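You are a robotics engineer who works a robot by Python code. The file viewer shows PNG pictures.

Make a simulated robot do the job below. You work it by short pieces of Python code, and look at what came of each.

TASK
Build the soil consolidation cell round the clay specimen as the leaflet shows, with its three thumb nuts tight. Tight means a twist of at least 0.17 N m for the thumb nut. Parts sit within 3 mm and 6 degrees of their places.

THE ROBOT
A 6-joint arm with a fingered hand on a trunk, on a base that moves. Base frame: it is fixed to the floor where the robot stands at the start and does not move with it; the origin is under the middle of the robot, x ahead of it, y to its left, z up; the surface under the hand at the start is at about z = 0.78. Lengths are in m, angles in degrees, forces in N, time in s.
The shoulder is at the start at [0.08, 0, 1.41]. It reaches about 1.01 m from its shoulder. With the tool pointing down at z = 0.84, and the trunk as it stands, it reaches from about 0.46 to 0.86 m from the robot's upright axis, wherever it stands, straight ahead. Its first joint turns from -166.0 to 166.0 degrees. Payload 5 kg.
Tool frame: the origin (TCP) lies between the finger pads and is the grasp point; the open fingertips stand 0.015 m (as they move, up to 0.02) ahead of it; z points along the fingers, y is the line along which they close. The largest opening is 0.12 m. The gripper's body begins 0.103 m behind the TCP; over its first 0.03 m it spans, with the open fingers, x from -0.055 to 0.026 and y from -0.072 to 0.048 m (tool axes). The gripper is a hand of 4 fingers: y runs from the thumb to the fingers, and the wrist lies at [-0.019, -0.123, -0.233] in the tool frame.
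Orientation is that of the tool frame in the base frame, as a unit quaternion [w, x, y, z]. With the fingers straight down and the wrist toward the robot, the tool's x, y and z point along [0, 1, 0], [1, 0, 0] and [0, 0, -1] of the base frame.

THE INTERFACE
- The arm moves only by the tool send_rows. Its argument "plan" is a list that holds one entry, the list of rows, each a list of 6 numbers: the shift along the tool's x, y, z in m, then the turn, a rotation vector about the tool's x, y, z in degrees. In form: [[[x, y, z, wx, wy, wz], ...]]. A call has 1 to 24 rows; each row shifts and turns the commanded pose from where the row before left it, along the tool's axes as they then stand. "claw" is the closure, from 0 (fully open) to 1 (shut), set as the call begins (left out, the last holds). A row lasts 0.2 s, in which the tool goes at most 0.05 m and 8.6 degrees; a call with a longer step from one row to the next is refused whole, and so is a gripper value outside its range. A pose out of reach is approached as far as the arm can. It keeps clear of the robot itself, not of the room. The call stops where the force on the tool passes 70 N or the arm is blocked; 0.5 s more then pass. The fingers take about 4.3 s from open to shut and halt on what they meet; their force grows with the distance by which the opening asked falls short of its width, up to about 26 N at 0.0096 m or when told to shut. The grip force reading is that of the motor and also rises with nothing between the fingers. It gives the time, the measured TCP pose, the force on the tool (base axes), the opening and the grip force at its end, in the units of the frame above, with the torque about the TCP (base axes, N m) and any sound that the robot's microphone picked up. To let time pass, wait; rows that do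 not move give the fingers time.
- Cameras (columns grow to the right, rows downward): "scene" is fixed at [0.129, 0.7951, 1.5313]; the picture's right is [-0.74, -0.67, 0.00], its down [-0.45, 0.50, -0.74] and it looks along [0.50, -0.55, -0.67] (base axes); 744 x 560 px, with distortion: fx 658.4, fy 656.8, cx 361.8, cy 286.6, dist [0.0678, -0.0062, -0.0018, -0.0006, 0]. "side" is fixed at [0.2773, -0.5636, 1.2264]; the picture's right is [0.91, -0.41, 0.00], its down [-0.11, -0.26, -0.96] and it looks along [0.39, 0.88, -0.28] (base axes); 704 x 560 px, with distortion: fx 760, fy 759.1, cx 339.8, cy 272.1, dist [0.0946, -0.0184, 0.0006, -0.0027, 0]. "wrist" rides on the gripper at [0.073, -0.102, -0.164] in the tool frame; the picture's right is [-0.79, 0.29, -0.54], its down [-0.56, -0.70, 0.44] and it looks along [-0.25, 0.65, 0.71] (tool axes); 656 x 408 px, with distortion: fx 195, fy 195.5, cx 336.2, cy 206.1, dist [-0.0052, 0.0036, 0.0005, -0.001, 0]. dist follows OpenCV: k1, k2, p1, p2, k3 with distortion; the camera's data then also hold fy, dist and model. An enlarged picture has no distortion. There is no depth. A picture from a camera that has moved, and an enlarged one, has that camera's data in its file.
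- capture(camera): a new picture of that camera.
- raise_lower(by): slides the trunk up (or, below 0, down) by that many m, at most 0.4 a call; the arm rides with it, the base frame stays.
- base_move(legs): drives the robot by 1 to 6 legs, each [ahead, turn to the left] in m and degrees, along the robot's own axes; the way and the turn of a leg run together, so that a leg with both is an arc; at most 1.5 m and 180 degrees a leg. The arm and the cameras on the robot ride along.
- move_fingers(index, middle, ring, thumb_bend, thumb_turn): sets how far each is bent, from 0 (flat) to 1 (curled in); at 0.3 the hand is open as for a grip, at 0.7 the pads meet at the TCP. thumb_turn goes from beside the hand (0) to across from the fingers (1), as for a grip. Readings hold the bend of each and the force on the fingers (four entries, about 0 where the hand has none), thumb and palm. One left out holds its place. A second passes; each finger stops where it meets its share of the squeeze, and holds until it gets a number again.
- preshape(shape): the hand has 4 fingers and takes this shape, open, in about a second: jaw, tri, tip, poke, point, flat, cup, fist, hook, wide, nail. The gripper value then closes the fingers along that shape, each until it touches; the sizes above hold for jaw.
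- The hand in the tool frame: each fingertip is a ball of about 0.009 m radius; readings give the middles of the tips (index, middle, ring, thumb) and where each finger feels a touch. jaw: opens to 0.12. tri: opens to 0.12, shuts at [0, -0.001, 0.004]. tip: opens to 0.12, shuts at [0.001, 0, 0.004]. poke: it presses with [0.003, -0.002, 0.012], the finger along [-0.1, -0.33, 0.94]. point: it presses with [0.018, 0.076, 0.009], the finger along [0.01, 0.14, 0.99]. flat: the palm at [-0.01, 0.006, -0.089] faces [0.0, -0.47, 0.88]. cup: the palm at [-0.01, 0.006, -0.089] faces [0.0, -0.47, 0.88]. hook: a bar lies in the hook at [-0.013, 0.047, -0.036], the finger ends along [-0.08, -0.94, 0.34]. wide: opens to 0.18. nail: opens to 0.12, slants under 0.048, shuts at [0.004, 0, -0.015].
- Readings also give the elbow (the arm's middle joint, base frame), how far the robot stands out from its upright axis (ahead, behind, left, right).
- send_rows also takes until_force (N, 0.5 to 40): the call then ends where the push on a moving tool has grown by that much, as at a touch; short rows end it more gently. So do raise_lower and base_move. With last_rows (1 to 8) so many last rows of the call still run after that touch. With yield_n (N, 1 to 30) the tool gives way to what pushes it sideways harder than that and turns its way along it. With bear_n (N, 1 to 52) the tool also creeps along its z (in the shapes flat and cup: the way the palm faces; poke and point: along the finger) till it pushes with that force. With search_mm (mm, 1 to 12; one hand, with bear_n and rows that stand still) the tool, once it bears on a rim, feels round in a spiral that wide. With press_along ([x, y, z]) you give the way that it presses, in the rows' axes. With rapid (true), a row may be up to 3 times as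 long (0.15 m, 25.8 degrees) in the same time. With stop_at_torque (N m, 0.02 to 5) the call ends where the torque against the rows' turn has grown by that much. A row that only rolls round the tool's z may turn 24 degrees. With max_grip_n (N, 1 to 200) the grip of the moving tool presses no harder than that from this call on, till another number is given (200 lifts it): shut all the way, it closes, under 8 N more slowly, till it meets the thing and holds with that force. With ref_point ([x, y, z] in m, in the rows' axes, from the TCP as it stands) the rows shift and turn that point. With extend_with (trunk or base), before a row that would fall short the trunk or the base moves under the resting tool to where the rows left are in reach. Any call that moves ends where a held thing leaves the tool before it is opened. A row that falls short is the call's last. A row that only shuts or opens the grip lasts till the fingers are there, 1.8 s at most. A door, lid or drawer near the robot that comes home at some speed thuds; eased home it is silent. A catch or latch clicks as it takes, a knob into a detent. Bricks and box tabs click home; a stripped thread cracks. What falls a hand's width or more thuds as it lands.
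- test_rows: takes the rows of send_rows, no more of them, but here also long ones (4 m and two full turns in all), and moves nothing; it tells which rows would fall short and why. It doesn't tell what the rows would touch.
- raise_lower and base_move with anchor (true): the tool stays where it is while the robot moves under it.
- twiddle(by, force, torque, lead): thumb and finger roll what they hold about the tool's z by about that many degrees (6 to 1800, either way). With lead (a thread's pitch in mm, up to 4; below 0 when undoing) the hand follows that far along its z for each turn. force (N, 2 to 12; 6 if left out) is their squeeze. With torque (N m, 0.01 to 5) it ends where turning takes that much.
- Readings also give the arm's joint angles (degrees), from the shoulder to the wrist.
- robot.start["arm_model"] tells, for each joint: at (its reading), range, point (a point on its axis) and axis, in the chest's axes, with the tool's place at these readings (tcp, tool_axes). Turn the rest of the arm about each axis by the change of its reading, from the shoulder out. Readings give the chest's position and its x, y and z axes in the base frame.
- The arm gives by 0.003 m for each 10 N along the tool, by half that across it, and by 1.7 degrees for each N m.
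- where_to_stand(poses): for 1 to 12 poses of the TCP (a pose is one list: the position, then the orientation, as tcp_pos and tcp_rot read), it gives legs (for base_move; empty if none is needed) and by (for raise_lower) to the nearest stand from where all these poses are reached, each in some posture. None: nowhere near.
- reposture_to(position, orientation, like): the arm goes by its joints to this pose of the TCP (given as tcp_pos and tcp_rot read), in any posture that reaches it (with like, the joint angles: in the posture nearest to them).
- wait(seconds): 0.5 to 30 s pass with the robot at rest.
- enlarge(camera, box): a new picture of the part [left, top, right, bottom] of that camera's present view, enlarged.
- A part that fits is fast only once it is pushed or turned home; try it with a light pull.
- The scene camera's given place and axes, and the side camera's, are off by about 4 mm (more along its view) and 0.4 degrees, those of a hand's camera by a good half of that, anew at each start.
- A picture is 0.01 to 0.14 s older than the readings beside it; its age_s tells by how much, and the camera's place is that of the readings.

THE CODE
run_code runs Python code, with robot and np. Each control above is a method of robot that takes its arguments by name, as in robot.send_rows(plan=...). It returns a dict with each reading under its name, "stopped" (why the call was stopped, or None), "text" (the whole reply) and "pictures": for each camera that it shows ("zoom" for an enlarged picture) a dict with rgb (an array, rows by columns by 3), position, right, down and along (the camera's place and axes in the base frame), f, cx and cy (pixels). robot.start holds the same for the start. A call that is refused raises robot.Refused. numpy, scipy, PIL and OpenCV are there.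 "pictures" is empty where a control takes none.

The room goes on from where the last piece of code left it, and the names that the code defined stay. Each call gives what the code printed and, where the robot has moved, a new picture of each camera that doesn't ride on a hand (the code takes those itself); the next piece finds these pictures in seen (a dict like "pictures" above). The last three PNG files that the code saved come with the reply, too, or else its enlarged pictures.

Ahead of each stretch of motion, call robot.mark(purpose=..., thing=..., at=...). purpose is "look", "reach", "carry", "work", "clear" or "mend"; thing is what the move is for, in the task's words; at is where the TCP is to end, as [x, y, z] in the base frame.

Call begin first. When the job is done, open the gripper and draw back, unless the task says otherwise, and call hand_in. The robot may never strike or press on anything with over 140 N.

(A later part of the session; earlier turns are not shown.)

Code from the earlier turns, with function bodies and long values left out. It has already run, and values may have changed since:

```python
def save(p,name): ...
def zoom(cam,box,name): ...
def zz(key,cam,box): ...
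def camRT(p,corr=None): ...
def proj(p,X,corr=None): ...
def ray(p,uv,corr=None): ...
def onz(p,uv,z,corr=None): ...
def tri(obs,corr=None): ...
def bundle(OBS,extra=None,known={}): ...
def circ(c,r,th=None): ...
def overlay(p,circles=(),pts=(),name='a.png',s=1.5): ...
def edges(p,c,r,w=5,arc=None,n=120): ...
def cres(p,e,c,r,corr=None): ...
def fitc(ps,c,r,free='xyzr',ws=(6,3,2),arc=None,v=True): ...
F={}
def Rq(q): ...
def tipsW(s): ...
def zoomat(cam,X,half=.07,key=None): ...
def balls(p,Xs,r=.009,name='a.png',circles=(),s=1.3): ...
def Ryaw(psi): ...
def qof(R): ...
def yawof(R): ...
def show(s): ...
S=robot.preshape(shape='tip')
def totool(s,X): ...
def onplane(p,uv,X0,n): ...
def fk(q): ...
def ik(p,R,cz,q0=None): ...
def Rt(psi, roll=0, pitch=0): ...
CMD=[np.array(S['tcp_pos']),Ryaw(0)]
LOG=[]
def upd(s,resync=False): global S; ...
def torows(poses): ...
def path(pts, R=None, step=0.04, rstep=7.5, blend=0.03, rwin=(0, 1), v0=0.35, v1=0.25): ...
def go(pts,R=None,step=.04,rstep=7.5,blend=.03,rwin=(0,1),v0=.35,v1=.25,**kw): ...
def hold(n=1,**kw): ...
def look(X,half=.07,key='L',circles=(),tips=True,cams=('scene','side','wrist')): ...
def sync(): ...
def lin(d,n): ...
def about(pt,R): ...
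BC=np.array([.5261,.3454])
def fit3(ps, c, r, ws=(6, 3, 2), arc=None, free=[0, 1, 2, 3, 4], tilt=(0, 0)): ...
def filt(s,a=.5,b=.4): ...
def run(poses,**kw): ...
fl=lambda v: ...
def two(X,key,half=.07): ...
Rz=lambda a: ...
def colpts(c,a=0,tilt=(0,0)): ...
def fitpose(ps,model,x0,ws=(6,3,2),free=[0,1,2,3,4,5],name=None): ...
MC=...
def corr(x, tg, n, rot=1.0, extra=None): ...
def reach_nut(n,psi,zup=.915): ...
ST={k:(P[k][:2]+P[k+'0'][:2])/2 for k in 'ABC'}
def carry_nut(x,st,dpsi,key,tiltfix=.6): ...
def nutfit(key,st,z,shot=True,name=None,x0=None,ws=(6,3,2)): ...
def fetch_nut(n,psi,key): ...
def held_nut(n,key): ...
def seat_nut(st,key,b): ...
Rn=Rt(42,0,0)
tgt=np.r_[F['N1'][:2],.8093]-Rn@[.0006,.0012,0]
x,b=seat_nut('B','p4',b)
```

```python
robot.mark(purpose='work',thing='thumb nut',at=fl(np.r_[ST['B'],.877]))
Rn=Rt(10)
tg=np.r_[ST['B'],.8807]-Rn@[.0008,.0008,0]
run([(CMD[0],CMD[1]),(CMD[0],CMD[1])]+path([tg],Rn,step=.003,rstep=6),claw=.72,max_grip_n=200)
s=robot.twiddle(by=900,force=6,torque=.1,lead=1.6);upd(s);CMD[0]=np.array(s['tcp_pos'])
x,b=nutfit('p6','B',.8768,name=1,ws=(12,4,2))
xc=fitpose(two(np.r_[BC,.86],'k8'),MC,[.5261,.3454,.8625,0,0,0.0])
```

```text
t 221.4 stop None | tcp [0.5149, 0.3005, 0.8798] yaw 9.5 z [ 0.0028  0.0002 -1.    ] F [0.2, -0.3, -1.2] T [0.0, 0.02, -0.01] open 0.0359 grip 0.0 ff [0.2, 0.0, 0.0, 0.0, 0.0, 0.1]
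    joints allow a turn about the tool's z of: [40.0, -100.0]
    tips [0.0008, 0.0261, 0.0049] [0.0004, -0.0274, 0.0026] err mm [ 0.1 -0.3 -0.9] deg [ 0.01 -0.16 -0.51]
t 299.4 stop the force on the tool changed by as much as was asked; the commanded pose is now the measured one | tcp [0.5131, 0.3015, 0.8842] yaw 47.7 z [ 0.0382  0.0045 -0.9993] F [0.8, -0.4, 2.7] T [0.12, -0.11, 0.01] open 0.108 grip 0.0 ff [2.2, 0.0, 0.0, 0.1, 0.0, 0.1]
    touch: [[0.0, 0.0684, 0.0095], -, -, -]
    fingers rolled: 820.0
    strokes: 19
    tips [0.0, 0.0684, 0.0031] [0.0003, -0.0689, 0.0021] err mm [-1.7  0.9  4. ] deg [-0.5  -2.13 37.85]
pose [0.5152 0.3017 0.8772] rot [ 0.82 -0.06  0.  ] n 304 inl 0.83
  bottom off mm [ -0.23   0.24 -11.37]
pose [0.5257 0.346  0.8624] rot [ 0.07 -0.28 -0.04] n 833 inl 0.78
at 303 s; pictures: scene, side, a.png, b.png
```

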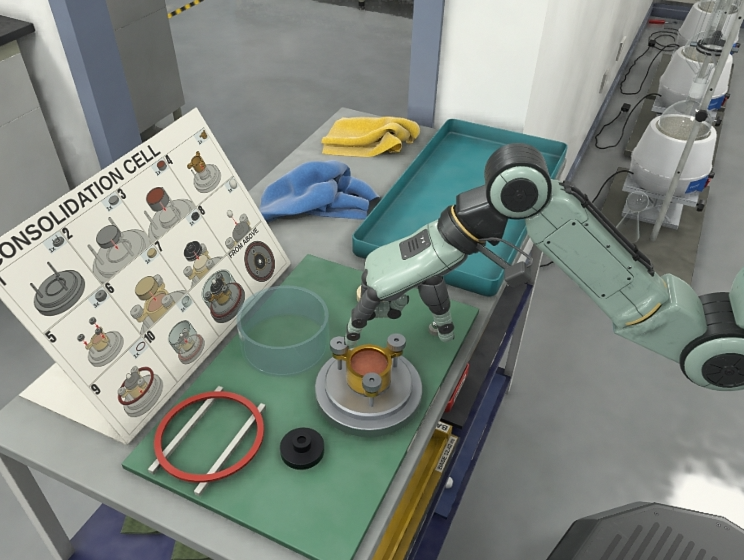

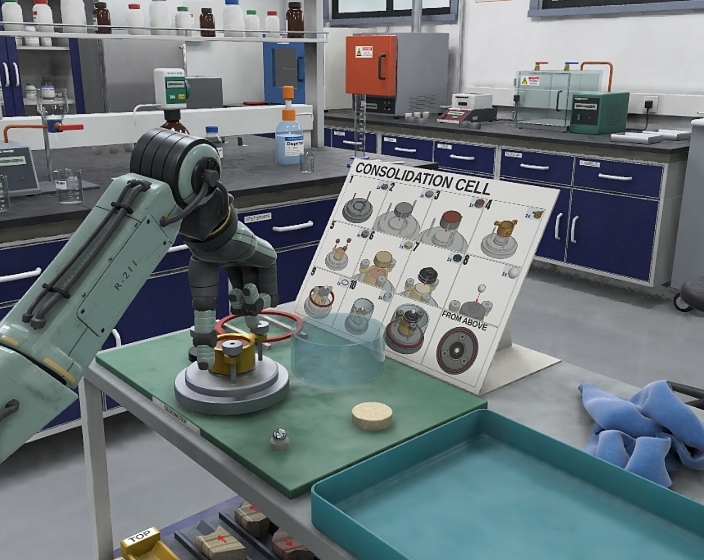

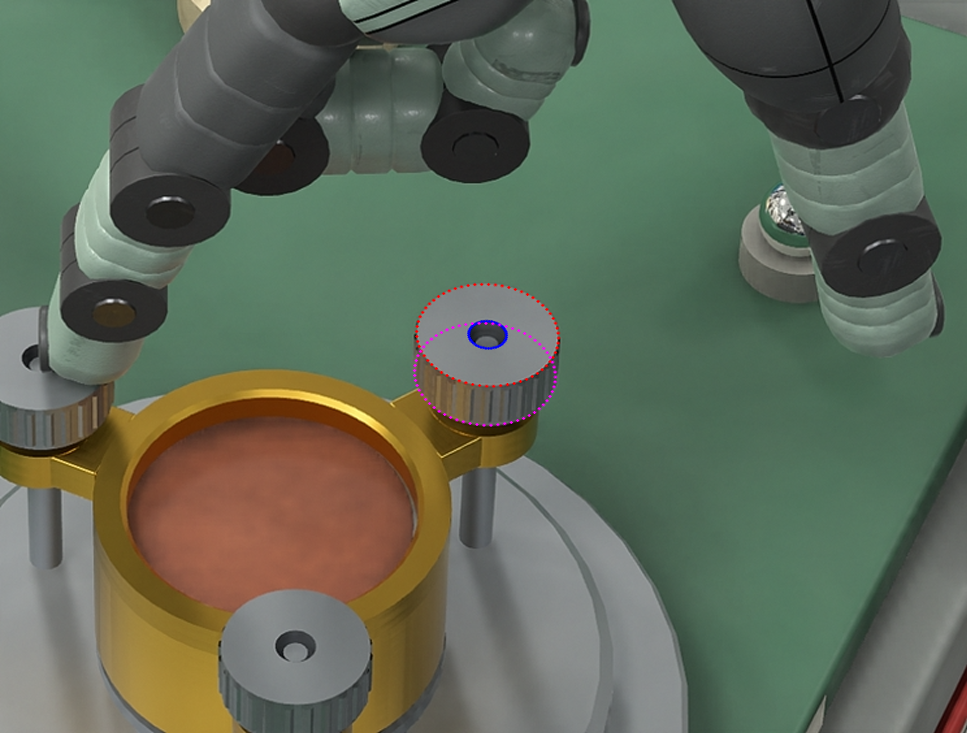

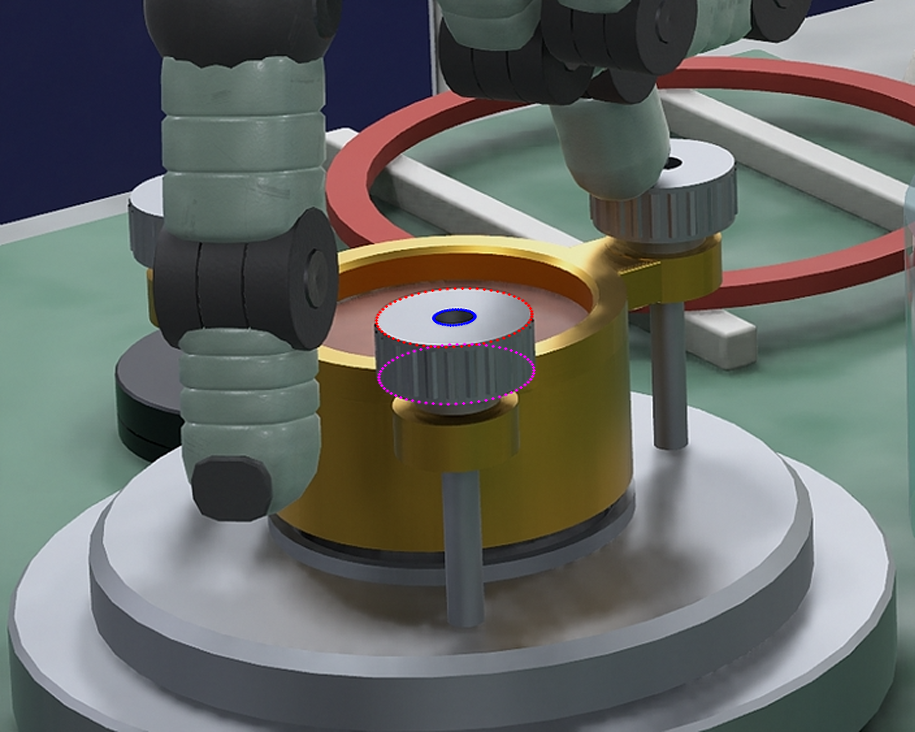

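```python
print(S['text'])
for st in 'ABC': nutfit('q1',st,.8767)
ps=two(np.r_[BC,.83],'q2',.085)
fitc(ps,[.5261,.3454,.811],.075);
overlay(ps[0],[(np.r_[BC,.811],.075)],name='a.png');overlay(ps[1],[(np.r_[BC,.811],.075)],name='b.png')
```

```text
clock: 299.4
tcp_pos: [0.5131, 0.3015, 0.8842]
tcp_rot: [0.017, 0.361, 0.932, 0.009]
wrist_force: [0.8, -0.4, 2.7]
ft_torque: [0.12, -0.11, 0.01]
opening: 0.108
gripper_force: 0.0
shape: tip
bend: [0.31, 0.93, 0.95, 0.33, 0.97]
finger forces: [2.2, 0.0, 0.0, 0.1, 0.0, 0.1]
fingertips: [[0.0, 0.0684, 0.0031], [-0.0116, -0.0042, -0.0564], [-0.0327, -0.0081, -0.0665], [0.0003, -0.0689, 0.0021]]
touch: [[0.0, 0.0684, 0.0095], -, -, -]
joint angles: [-29.0, 12.2, 0.0, 118.5, 10.4, -93.2, -14.9]
elbow: [0.1877, 0.059, 0.9223]
trunk travel left (down, up): [-0.59, 0.25]
robot x, y, heading: [-0.0024, 0.0034, 0.1]
stands out: [0.578, 0.296, 0.366, 0.338]
chest position: [-0.0005, -0.0009, 1.3107]
chest axes: [[1.0, 0.0, 0.0007], [0.0, 1.0, 0.0004], [-0.0007, -0.0004, 1.0]]
stopped: the force on the tool changed by as much as was asked; the commanded pose is now the measured one
fingers rolled: 820.0
strokes: 19
pose [0.569  0.3581 0.8767] rot [ 0.61 -0.52  0.  ] n 254 inl 0.81
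  bottom off mm [ -0.09   0.21 -11.93]
pose [0.5151 0.3017 0.8772] rot [ 0.75 -0.02  0.  ] n 304 inl 0.83
  bottom off mm [ -0.27   0.2  -11.36]
pose [0.4932 0.3767 0.8765] rot [ 0.52 -0.11  0.  ] n 212 inl 0.81
  bottom off mm [ -0.06   0.23 -12.09]
[0.5259 0.3456 0.811  0.0749] n 143 med 0.4 inl 0.73
at 311 s; pictures: a.png, b.png
```

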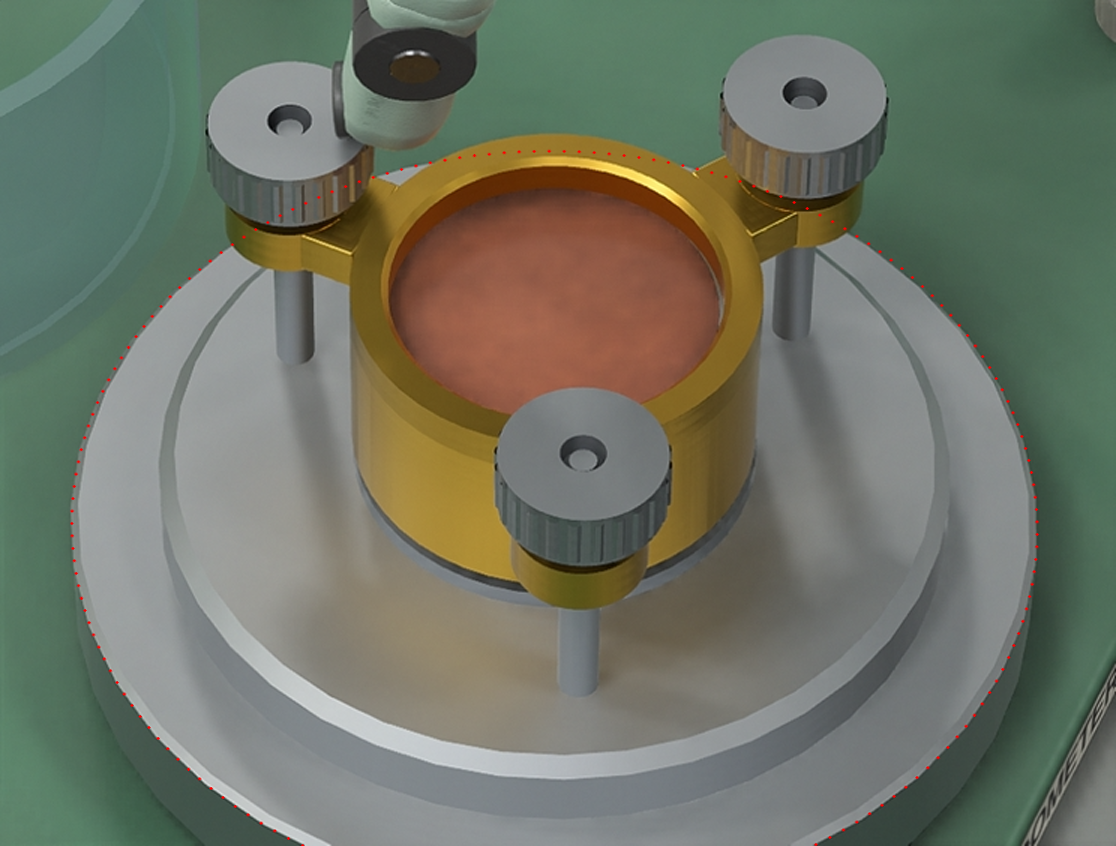

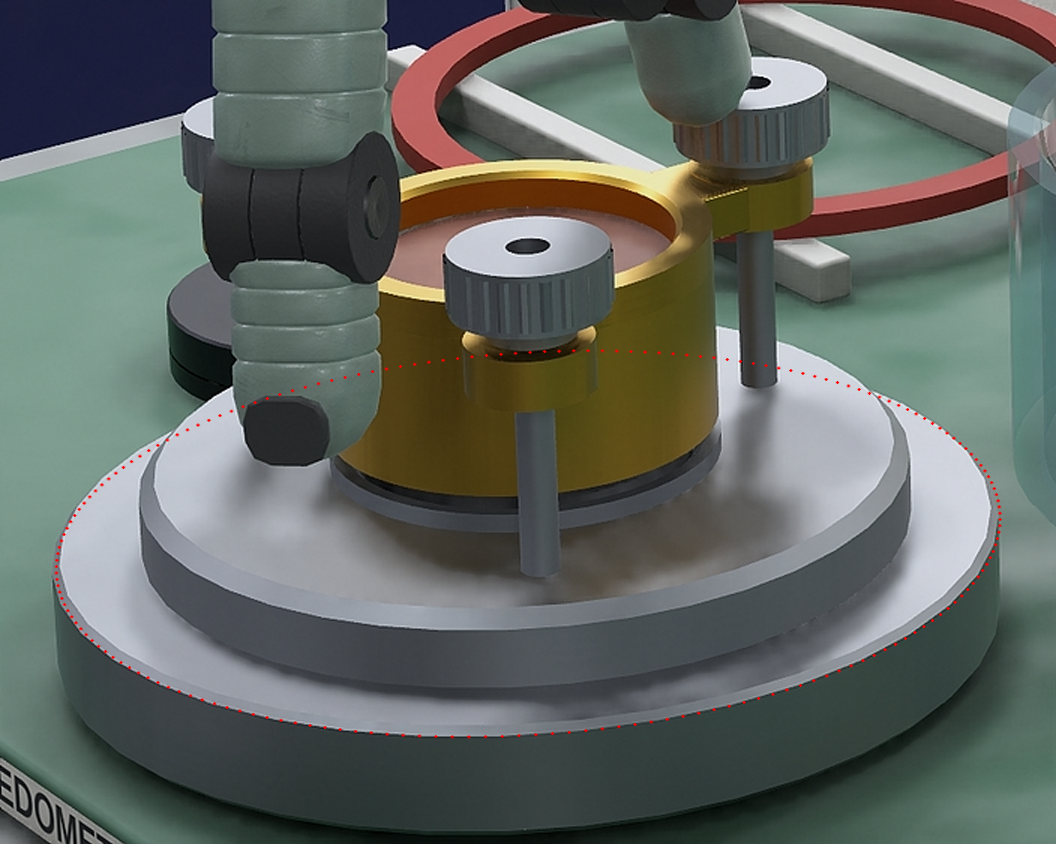

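```python
sync();BC=np.array([.5259,.3456]);ST={k:v+[-.0002,.0001] for k,v in ST.items()}
Rn=Rt(-8);tg=np.r_[ST['B'],.8778]-Rn@[.0008,.0008,0]
robot.mark(purpose='mend',thing='thumb nut',at=fl(tg))
run(lin([0,0,.008],2))
go([tg+[0,0,.012]],Rn,rstep=6,claw=.70)
go([tg],Rn,step=.006)
look(np.r_[ST['B'],.87],half=.05,key='q3',circles=[(np.r_[ST['B'],.8772],.0124)]);
```

```text
t 312.2 stop None | tcp [0.5134, 0.3017, 0.8902] yaw 47.6 z [ 0.0298 -0.0116 -0.9995] F [0.6, -1.6, -0.1] T [0.01, 0.0, 0.0] open 0.1085 grip 0.0 ff [0.1, 0.0, 0.1, 0.1, 0.0, 0.0]
    joints allow a turn about the tool's z of: [80.0, -60.0]
    tips [0.0, 0.0638, 0.0045] [-0.0005, -0.0691, 0.0018] err mm [ 0.3  0.2 -2. ] deg [-0.92  0.48 -0.12]
t 315.0 stop None | tcp [0.514, 0.3006, 0.8894] yaw -8.1 z [-0.0047 -0.0068 -1.    ] F [-0.3, 0.9, -0.1] T [0.0, 0.01, 0.03] open 0.0342 grip 0.1 ff [0.1, 0.0, 0.0, 0.0, 0.0, 0.1]
    joints allow a turn about the tool's z of: [20.0, -110.0]
    tips [0.001, 0.0269, 0.005] [-0.0006, -0.0282, 0.0042] err mm [-0.3 -0.5 -0.4] deg [-0.39  0.27 -0.11]
t 315.9 stop None | tcp [0.5144, 0.3004, 0.8763] yaw -8.0 z [-0.0062 -0.0081 -0.9999] F [0.2, 0.0, 0.0] T [0.0, 0.03, -0.01] open 0.0342 grip 0.1 ff [0.0, 0.0, 0.0, 0.0, 0.0, 0.1]
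    joints allow a turn about the tool's z of: [30.0, -120.0]
    tips [0.001, 0.0269, 0.005] [-0.0006, -0.0282, 0.0042] err mm [ 0.1 -0.7 -1.5] deg [-0.46  0.36 -0.03]
at 316 s; pictures: scene, side, a.png, b.png, c.png
```

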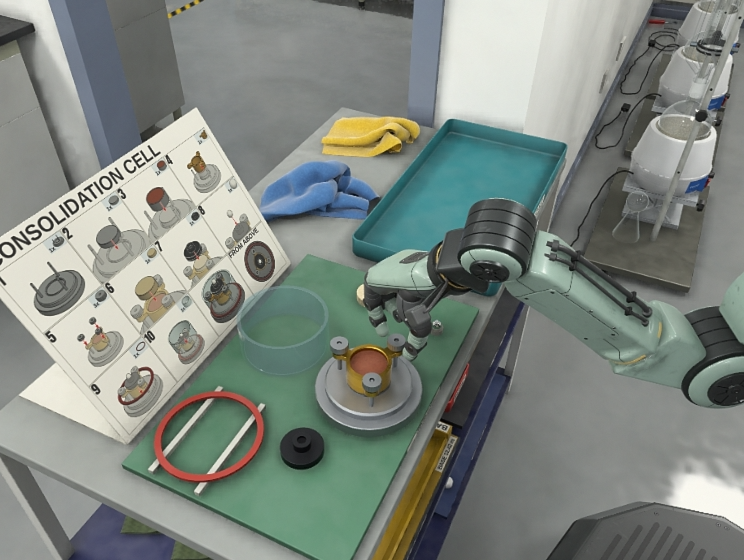

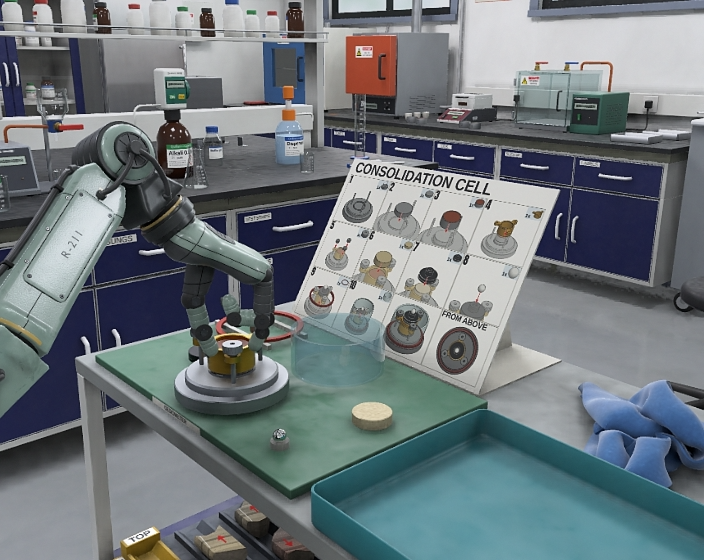

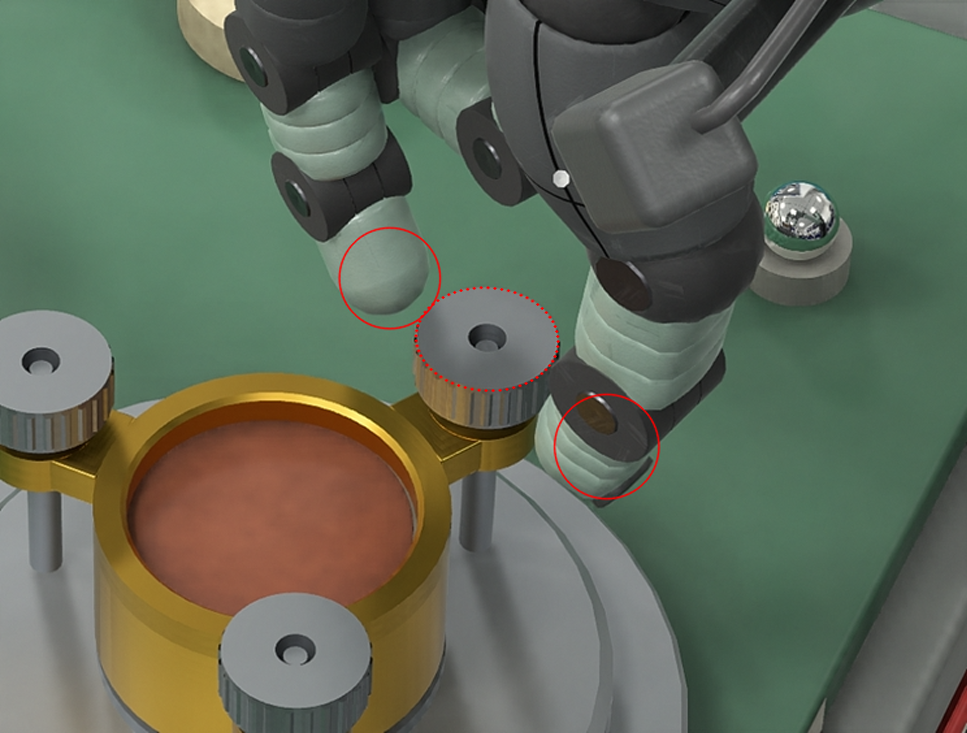

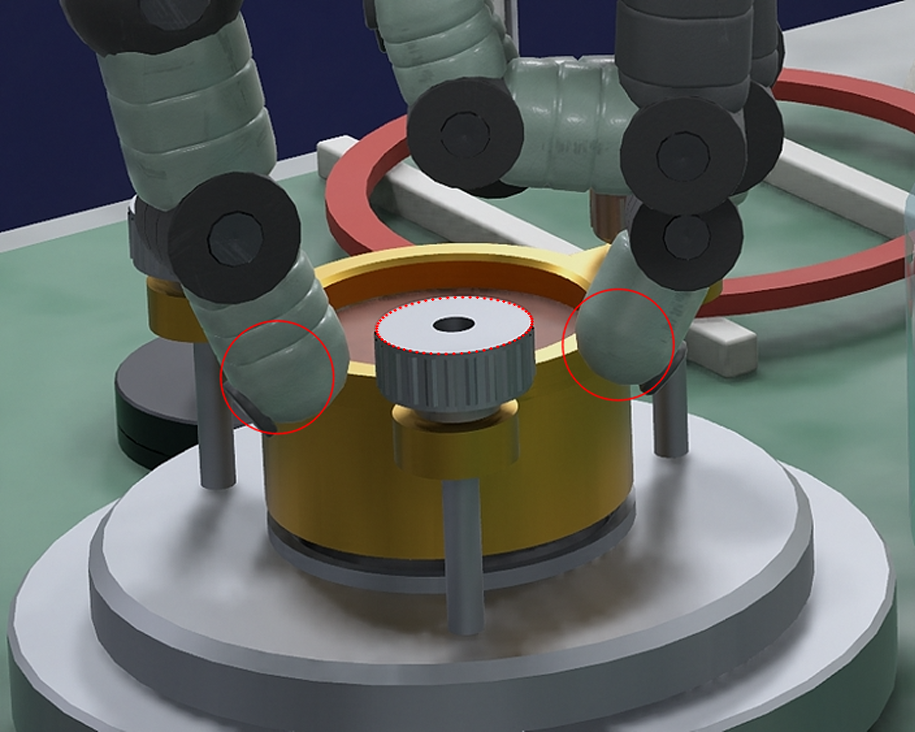

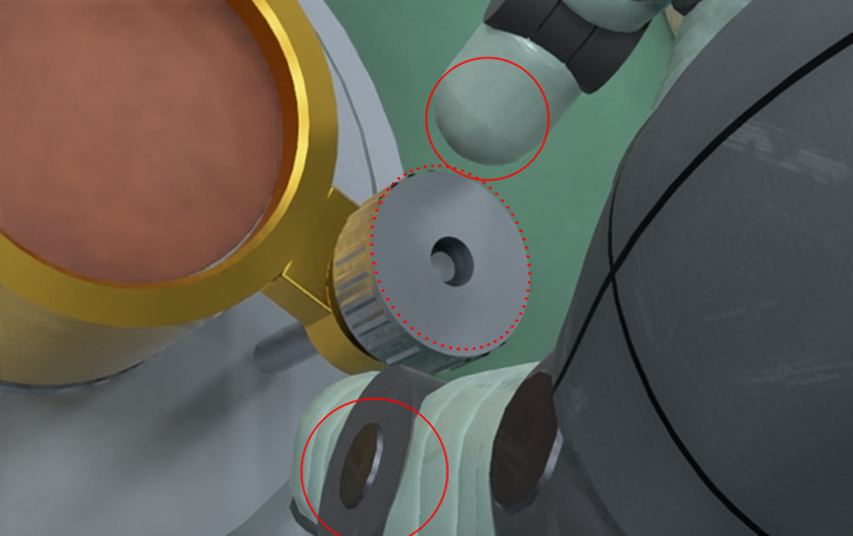

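```python
robot.mark(purpose='work',thing='thumb nut',at=fl(CMD[0]))
s=robot.twiddle(by=300,force=7);upd(s);filt(s)
x,b=nutfit('q4','B',.8765,name=1,ws=(8,4,2))
xc=fitpose(two(np.r_[BC,.86],'k8'),MC,[.5261,.3454,.8625,0,0,0.0])
```

```text
t 335.1 stop None | tcp [0.5144, 0.2999, 0.8762] yaw -8.0 z [-0.0047 -0.0068 -1.    ] F [0.6, 0.3, -0.4] T [-0.01, -0.01, -0.01] open 0.0266 grip 0.2 ff [0.1, 0.0, 0.0, 0.0, 0.1, 0.0]
    mean force: [0.14, 0.18, 0.1]
    fingers rolled: 297.0
    strokes: 8
    tips [0.0083, 0.0192, 0.0042] [-0.0077, -0.0241, 0.0029] err mm [ 0.1 -0.9 -0.9] deg [-0.2   0.13 -0.02]
pose [0.5151 0.3017 0.8761] rot [ 0.95 -0.03  0.  ] n 279 inl 0.76
  bottom off mm [ -0.06   0.1  -12.49]
pose [0.5254 0.3453 0.8624] rot [ 0.34 -0.27 -0.52] n 753 inl 0.83
at 339 s; pictures: scene, side, a.png, b.png
```

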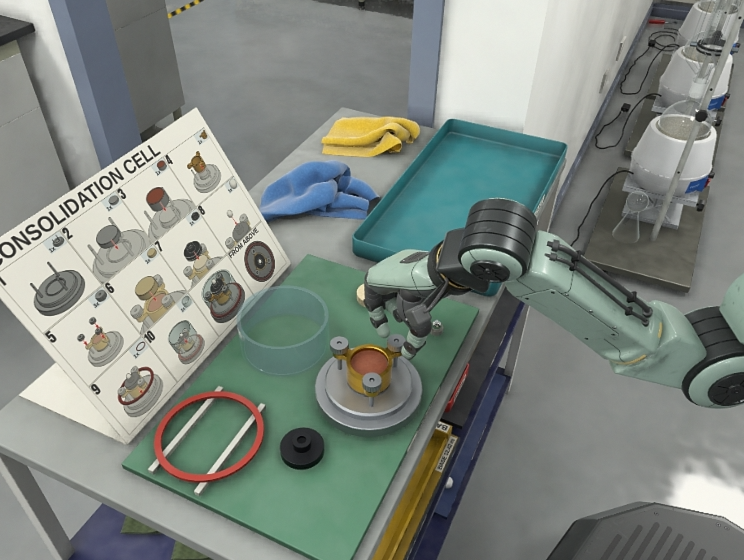

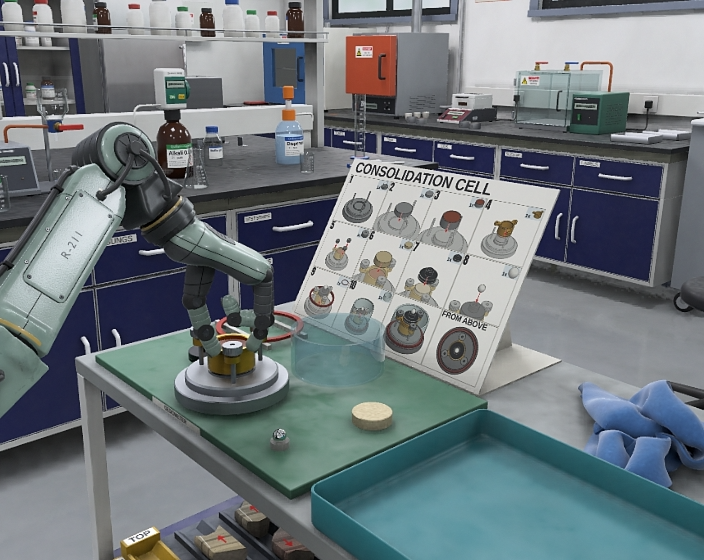

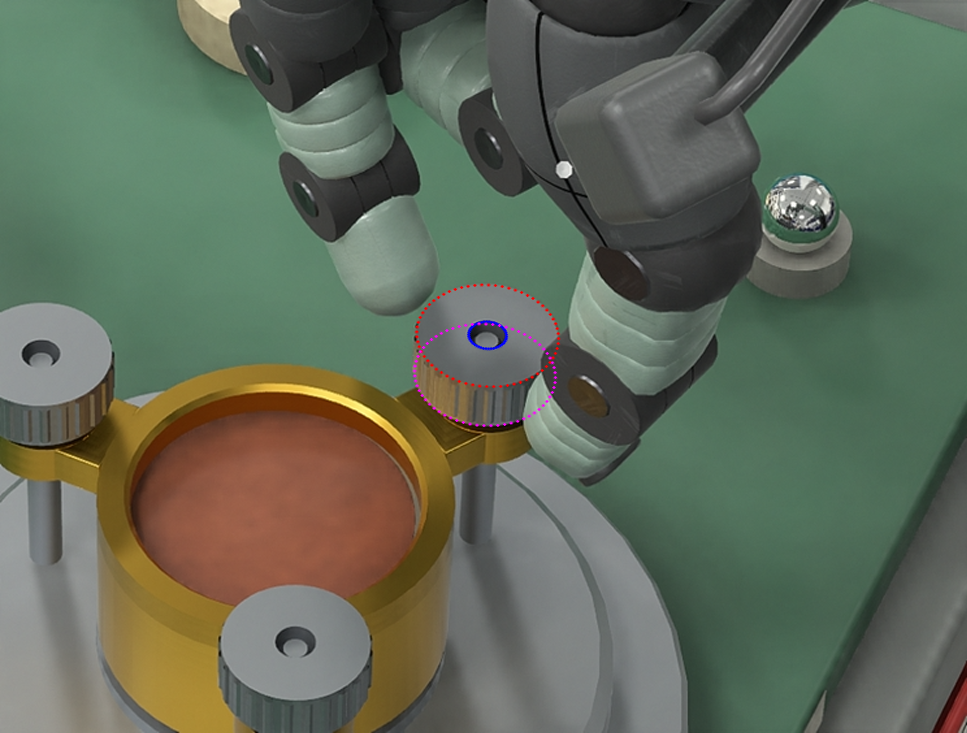

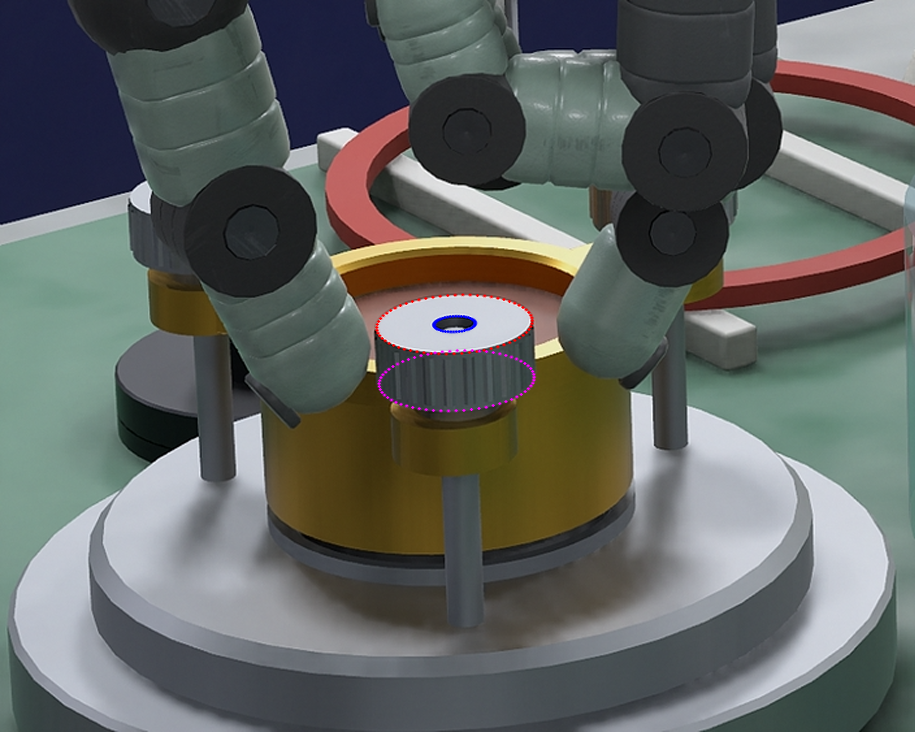

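```python
def turn_about(xy,deg,n):
    c=np.r_[xy,CMD[0][2]]
    return [(c+Rz(deg*(i+1)/n)@(CMD[0]-c),Rz(deg*(i+1)/n)@CMD[1]) for i in range(n)]
Rn=Rt(16);tg=np.r_[ST['B'],.8765]-Rn@[.0005,.0012,0]
run([(CMD[0],CMD[1])]+path([tg],Rn,step=.003,rstep=7),claw=.71)
hold(1,claw=1,max_grip_n=200)
r=robot.capture(camera='wrist');print(r.keys(),r['text'])
```

```text
t 345.4 stop None | tcp [0.5147, 0.3008, 0.8762] yaw 16.1 z [-0.0052 -0.0036 -1.    ] F [-0.9, 0.0, -1.3] T [0.03, 0.0, -0.03] open 0.0352 grip 0.0 ff [0.1, 0.0, 0.0, 0.1, 0.0, 0.1]
    joints allow a turn about the tool's z of: [50.0, -90.0]
    tips [-0.0004, 0.026, 0.0055] [-0.0002, -0.0274, 0.003] err mm [ 0.5 -0.2 -0.3] deg [-0.21  0.3   0.1 ]
t 347.6 stop None | tcp [0.5156, 0.3022, 0.8764] yaw 15.9 z [-0.0044  0.0008 -1.    ] F [-1.0, 4.7, -0.7] T [-0.01, 0.0, 0.07] open 0.0204 grip 25.8 ff [26.5, 0.0, 0.1, 0.1, 24.8, 0.0]
    mean force: [-0.13, -0.28, -0.14]
    touch: [[0.0029, 0.0095, 0.0046], -, -, [-0.0018, -0.0127, 0.0023]]
    joints allow a turn about the tool's z of: [50.0, -90.0]
    tips [0.0044, 0.0147, 0.0037] [-0.0047, -0.0196, 0.0015] err mm [1.2 1.3 0. ] deg [ 0.13  0.13 -0.1 ]
dict_keys(['stopped', 'text', 'taken', 'pictures']) taken
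at 348 s; pictures: scene, side
```

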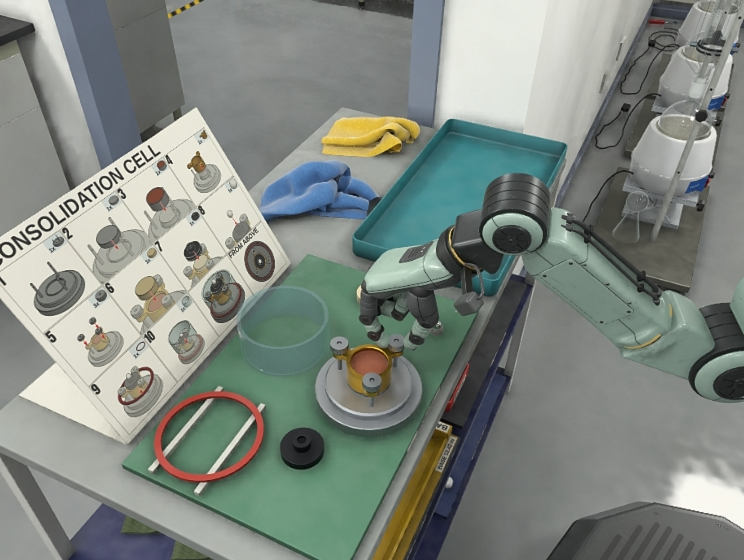

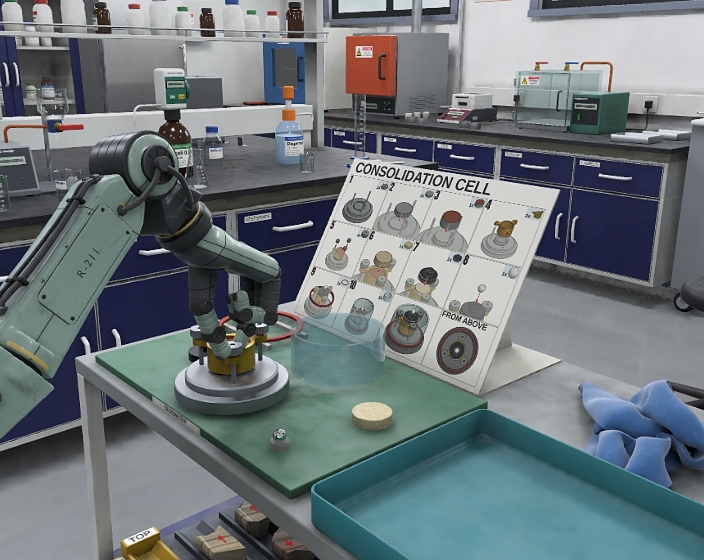

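```python
a=zoomat('side',np.r_[ST['B'],.87],.03,'r0');save(a,'a.png')
run(turn_about(ST['B'],-40,16),stop_at_torque=.2)
a=zoomat('side',np.r_[ST['B'],.87],.03,'r1');save(a,'b.png')
a=zoomat('scene',np.r_[ST['B'],.87],.03,'r1s');save(a,'c.png')
```

```text
t 351.2 stop None | tcp [0.5141, 0.3011, 0.8769] yaw -24.0 z [ 0.0023  0.0039 -1.    ] F [-1.9, -2.4, 0.0] T [-0.02, -0.03, 0.08] open 0.0186 grip 25.9 ff [22.2, 0.0, 0.0, 0.0, 23.4, 0.0]
    touch: [[0.0013, 0.0101, 0.0042], -, -, [0.0015, -0.0123, 0.003]]
    joints allow a turn about the tool's z of: [10.0, -130.0]
    tips [0.0028, 0.016, 0.0037] [0.0018, -0.0204, 0.0031] err mm [-0.8 -0.6  0.5] deg [ 0.13 -0.28  0.01]
at 353 s; pictures: scene, side, a.png, b.png, c.png
```

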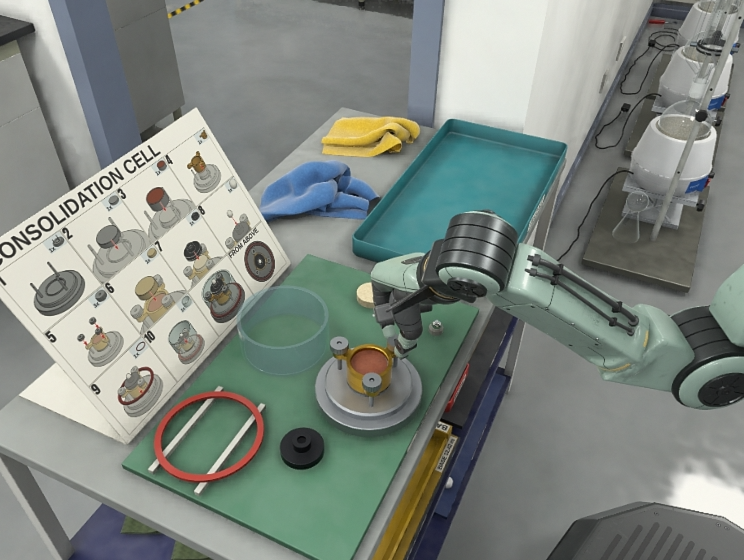

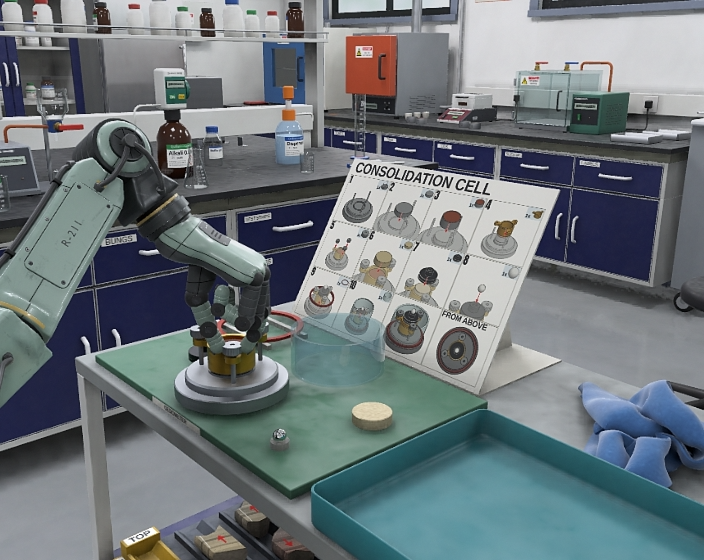

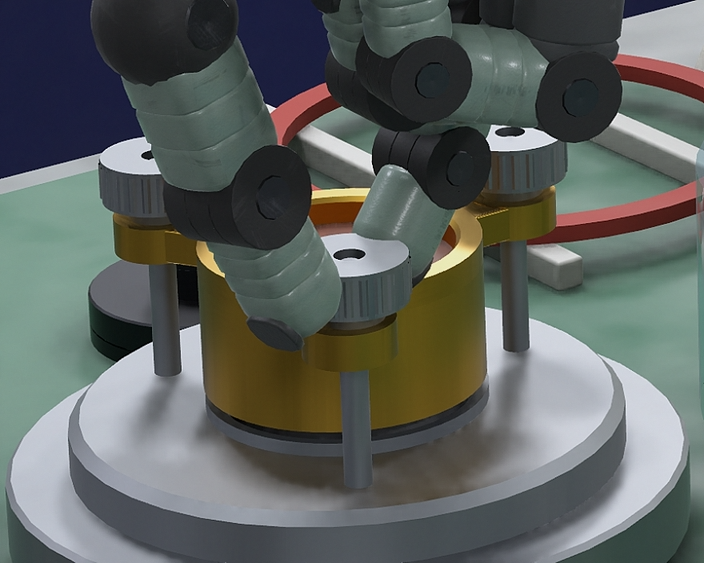

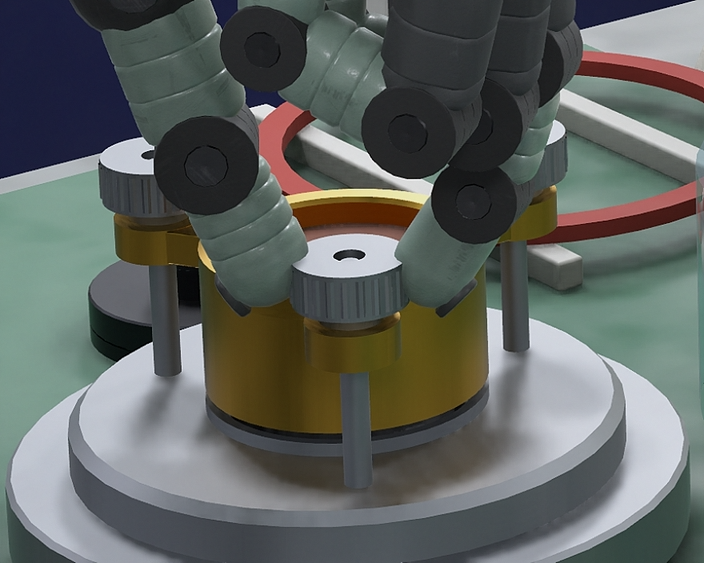

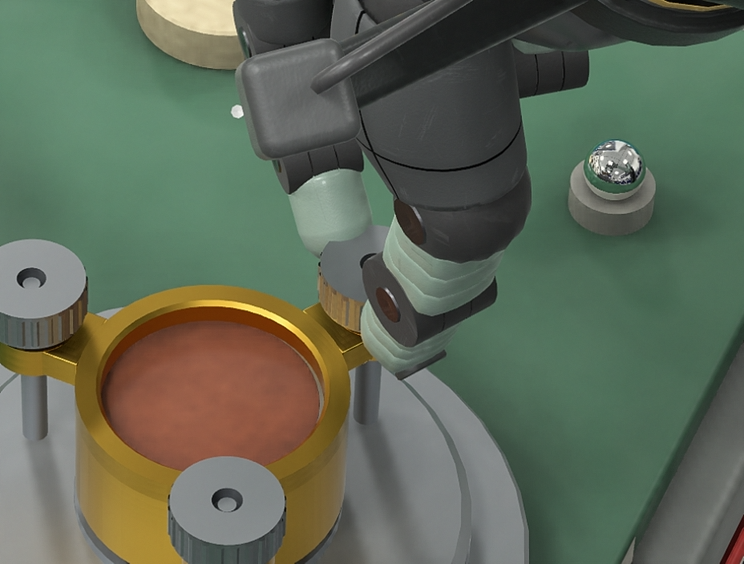

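```python
def stroke(st,psi0,deg,tq=.22,z=.8765,opened=False):
    Rn=Rt(psi0);tg=np.r_[ST[st],z]-Rn@[.0005,.0008,0]
    if not opened:
        hold(1,claw=.73)
        go([tg],Rn,step=.003,rstep=8,v0=.6,v1=.5)
    hold(1,claw=1,max_grip_n=200)
    hold(2)
    t0=max(0,np.mean([LOG[-1]['ft_torque'][2],0]))
    run(turn_about(ST[st],-deg,int(min(24,deg/2.5))),stop_at_torque=float(tq-t0))
stroke('B',16,42)
x,b=nutfit('r2','B',.876,name=1,ws=(8,4,2))
xc=fitpose(two(np.r_[BC,.86],'k8'),MC,[.5258,.3454,.8625,0,0,0.0])
```

```text
t 355.0 stop None | tcp [0.5146, 0.3011, 0.8791] yaw -24.2 z [ 0.0034  0.0022 -1.    ] F [-0.5, 0.1, -0.1] T [0.0, -0.01, -0.02] open 0.0339 grip 0.0 ff [0.0, 0.0, 0.1, 0.0, 0.0, 0.0]
    mean force: [-0.44, -0.31, -0.86]
    joints allow a turn about the tool's z of: [10.0, -130.0]
    tips [0.0006, 0.0248, 0.0056] [0.0001, -0.0276, 0.0027] err mm [ 0.1 -0.3  2.5] deg [-0.02 -0.23 -0.25]
t 357.4 stop None | tcp [0.5149, 0.2998, 0.8772] yaw 16.4 z [-0.0072  0.0004 -1.    ] F [0.2, -0.1, -0.3] T [0.01, 0.03, 0.04] open 0.0334 grip 0.0 ff [0.1, 0.0, 0.0, 0.1, 0.0, 0.0]
    joints allow a turn about the tool's z of: [50.0, -90.0]
    tips [0.0006, 0.0248, 0.0056] [0.0001, -0.0276, 0.0027] err mm [ 0.3 -1.3  0.7] deg [0.02 0.41 0.42]
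t 359.3 stop None | tcp [0.5163, 0.2964, 0.876] yaw 15.7 z [-0.0072  0.0004 -1.    ] F [-1.2, 1.0, 0.2] T [-0.09, -0.06, -0.12] open 0.0193 grip 25.6 ff [24.1, 0.0, 0.0, 0.1, 22.3, 0.1]
    mean force: [0.21, -1.1, 0.15]
    touch: [[0.0083, 0.0118, 0.006], -, -, [0.0013, -0.012, 0.0031]]
    joints allow a turn about the tool's z of: [50.0, -90.0]
    tips [0.0082, 0.0161, 0.0052] [0.0006, -0.0193, 0.0036] err mm [ 1.6 -4.  -0.8] deg [ 0.01  0.25 -0.48]
t 360.2 stop None | tcp [0.5135, 0.2999, 0.8755] yaw 16.0 z [-0.0004  0.0028 -1.    ] F [-0.6, 0.1, 0.1] T [0.0, 0.01, 0.07] open 0.0175 grip 25.8 ff [23.6, 0.0, 0.1, 0.0, 24.8, 0.0]
    mean force: [-0.75, -0.9, 0.08]
    touch: [[0.0013, 0.0111, 0.005], -, -, [-0.0005, -0.0118, 0.0029]]
    joints allow a turn about the tool's z of: [50.0, -90.0]
    tips [0.0017, 0.0167, 0.0049] [-0.0007, -0.019, 0.0036] err mm [-2.   1.5 -0.9] deg [ 0.15 -0.24  0.03]
t 364.2 stop None | tcp [0.5143, 0.3016, 0.8762] yaw -25.7 z [ 0.0049 -0.004  -1.    ] F [-0.9, -6.4, 0.0] T [0.01, 0.0, 0.15] open 0.0179 grip 26.1 ff [24.7, 0.0, 0.0, 0.0, 25.0, 0.1]
    touch: [[0.001, 0.0123, 0.0046], -, -, [0.0033, -0.0122, 0.0025]]
    joints allow a turn about the tool's z of: [10.0, -140.0]
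    tips [0.0016, 0.0166, 0.005] [0.0024, -0.019, 0.0029] err mm [1.4 1.3 0.2] deg [-0.4  -0.36  0.34]
pose [0.5152 0.3018 0.8759] rot [0.77 0.13 0.  ] n 222 inl 0.75
  bottom off mm [ -0.05   0.17 -12.74]
pose [0.5255 0.345  0.8622] rot [ 0.44 -0.35 -0.26] n 781 inl 0.81
at 364 s; pictures: scene, side, a.png, b.png
```

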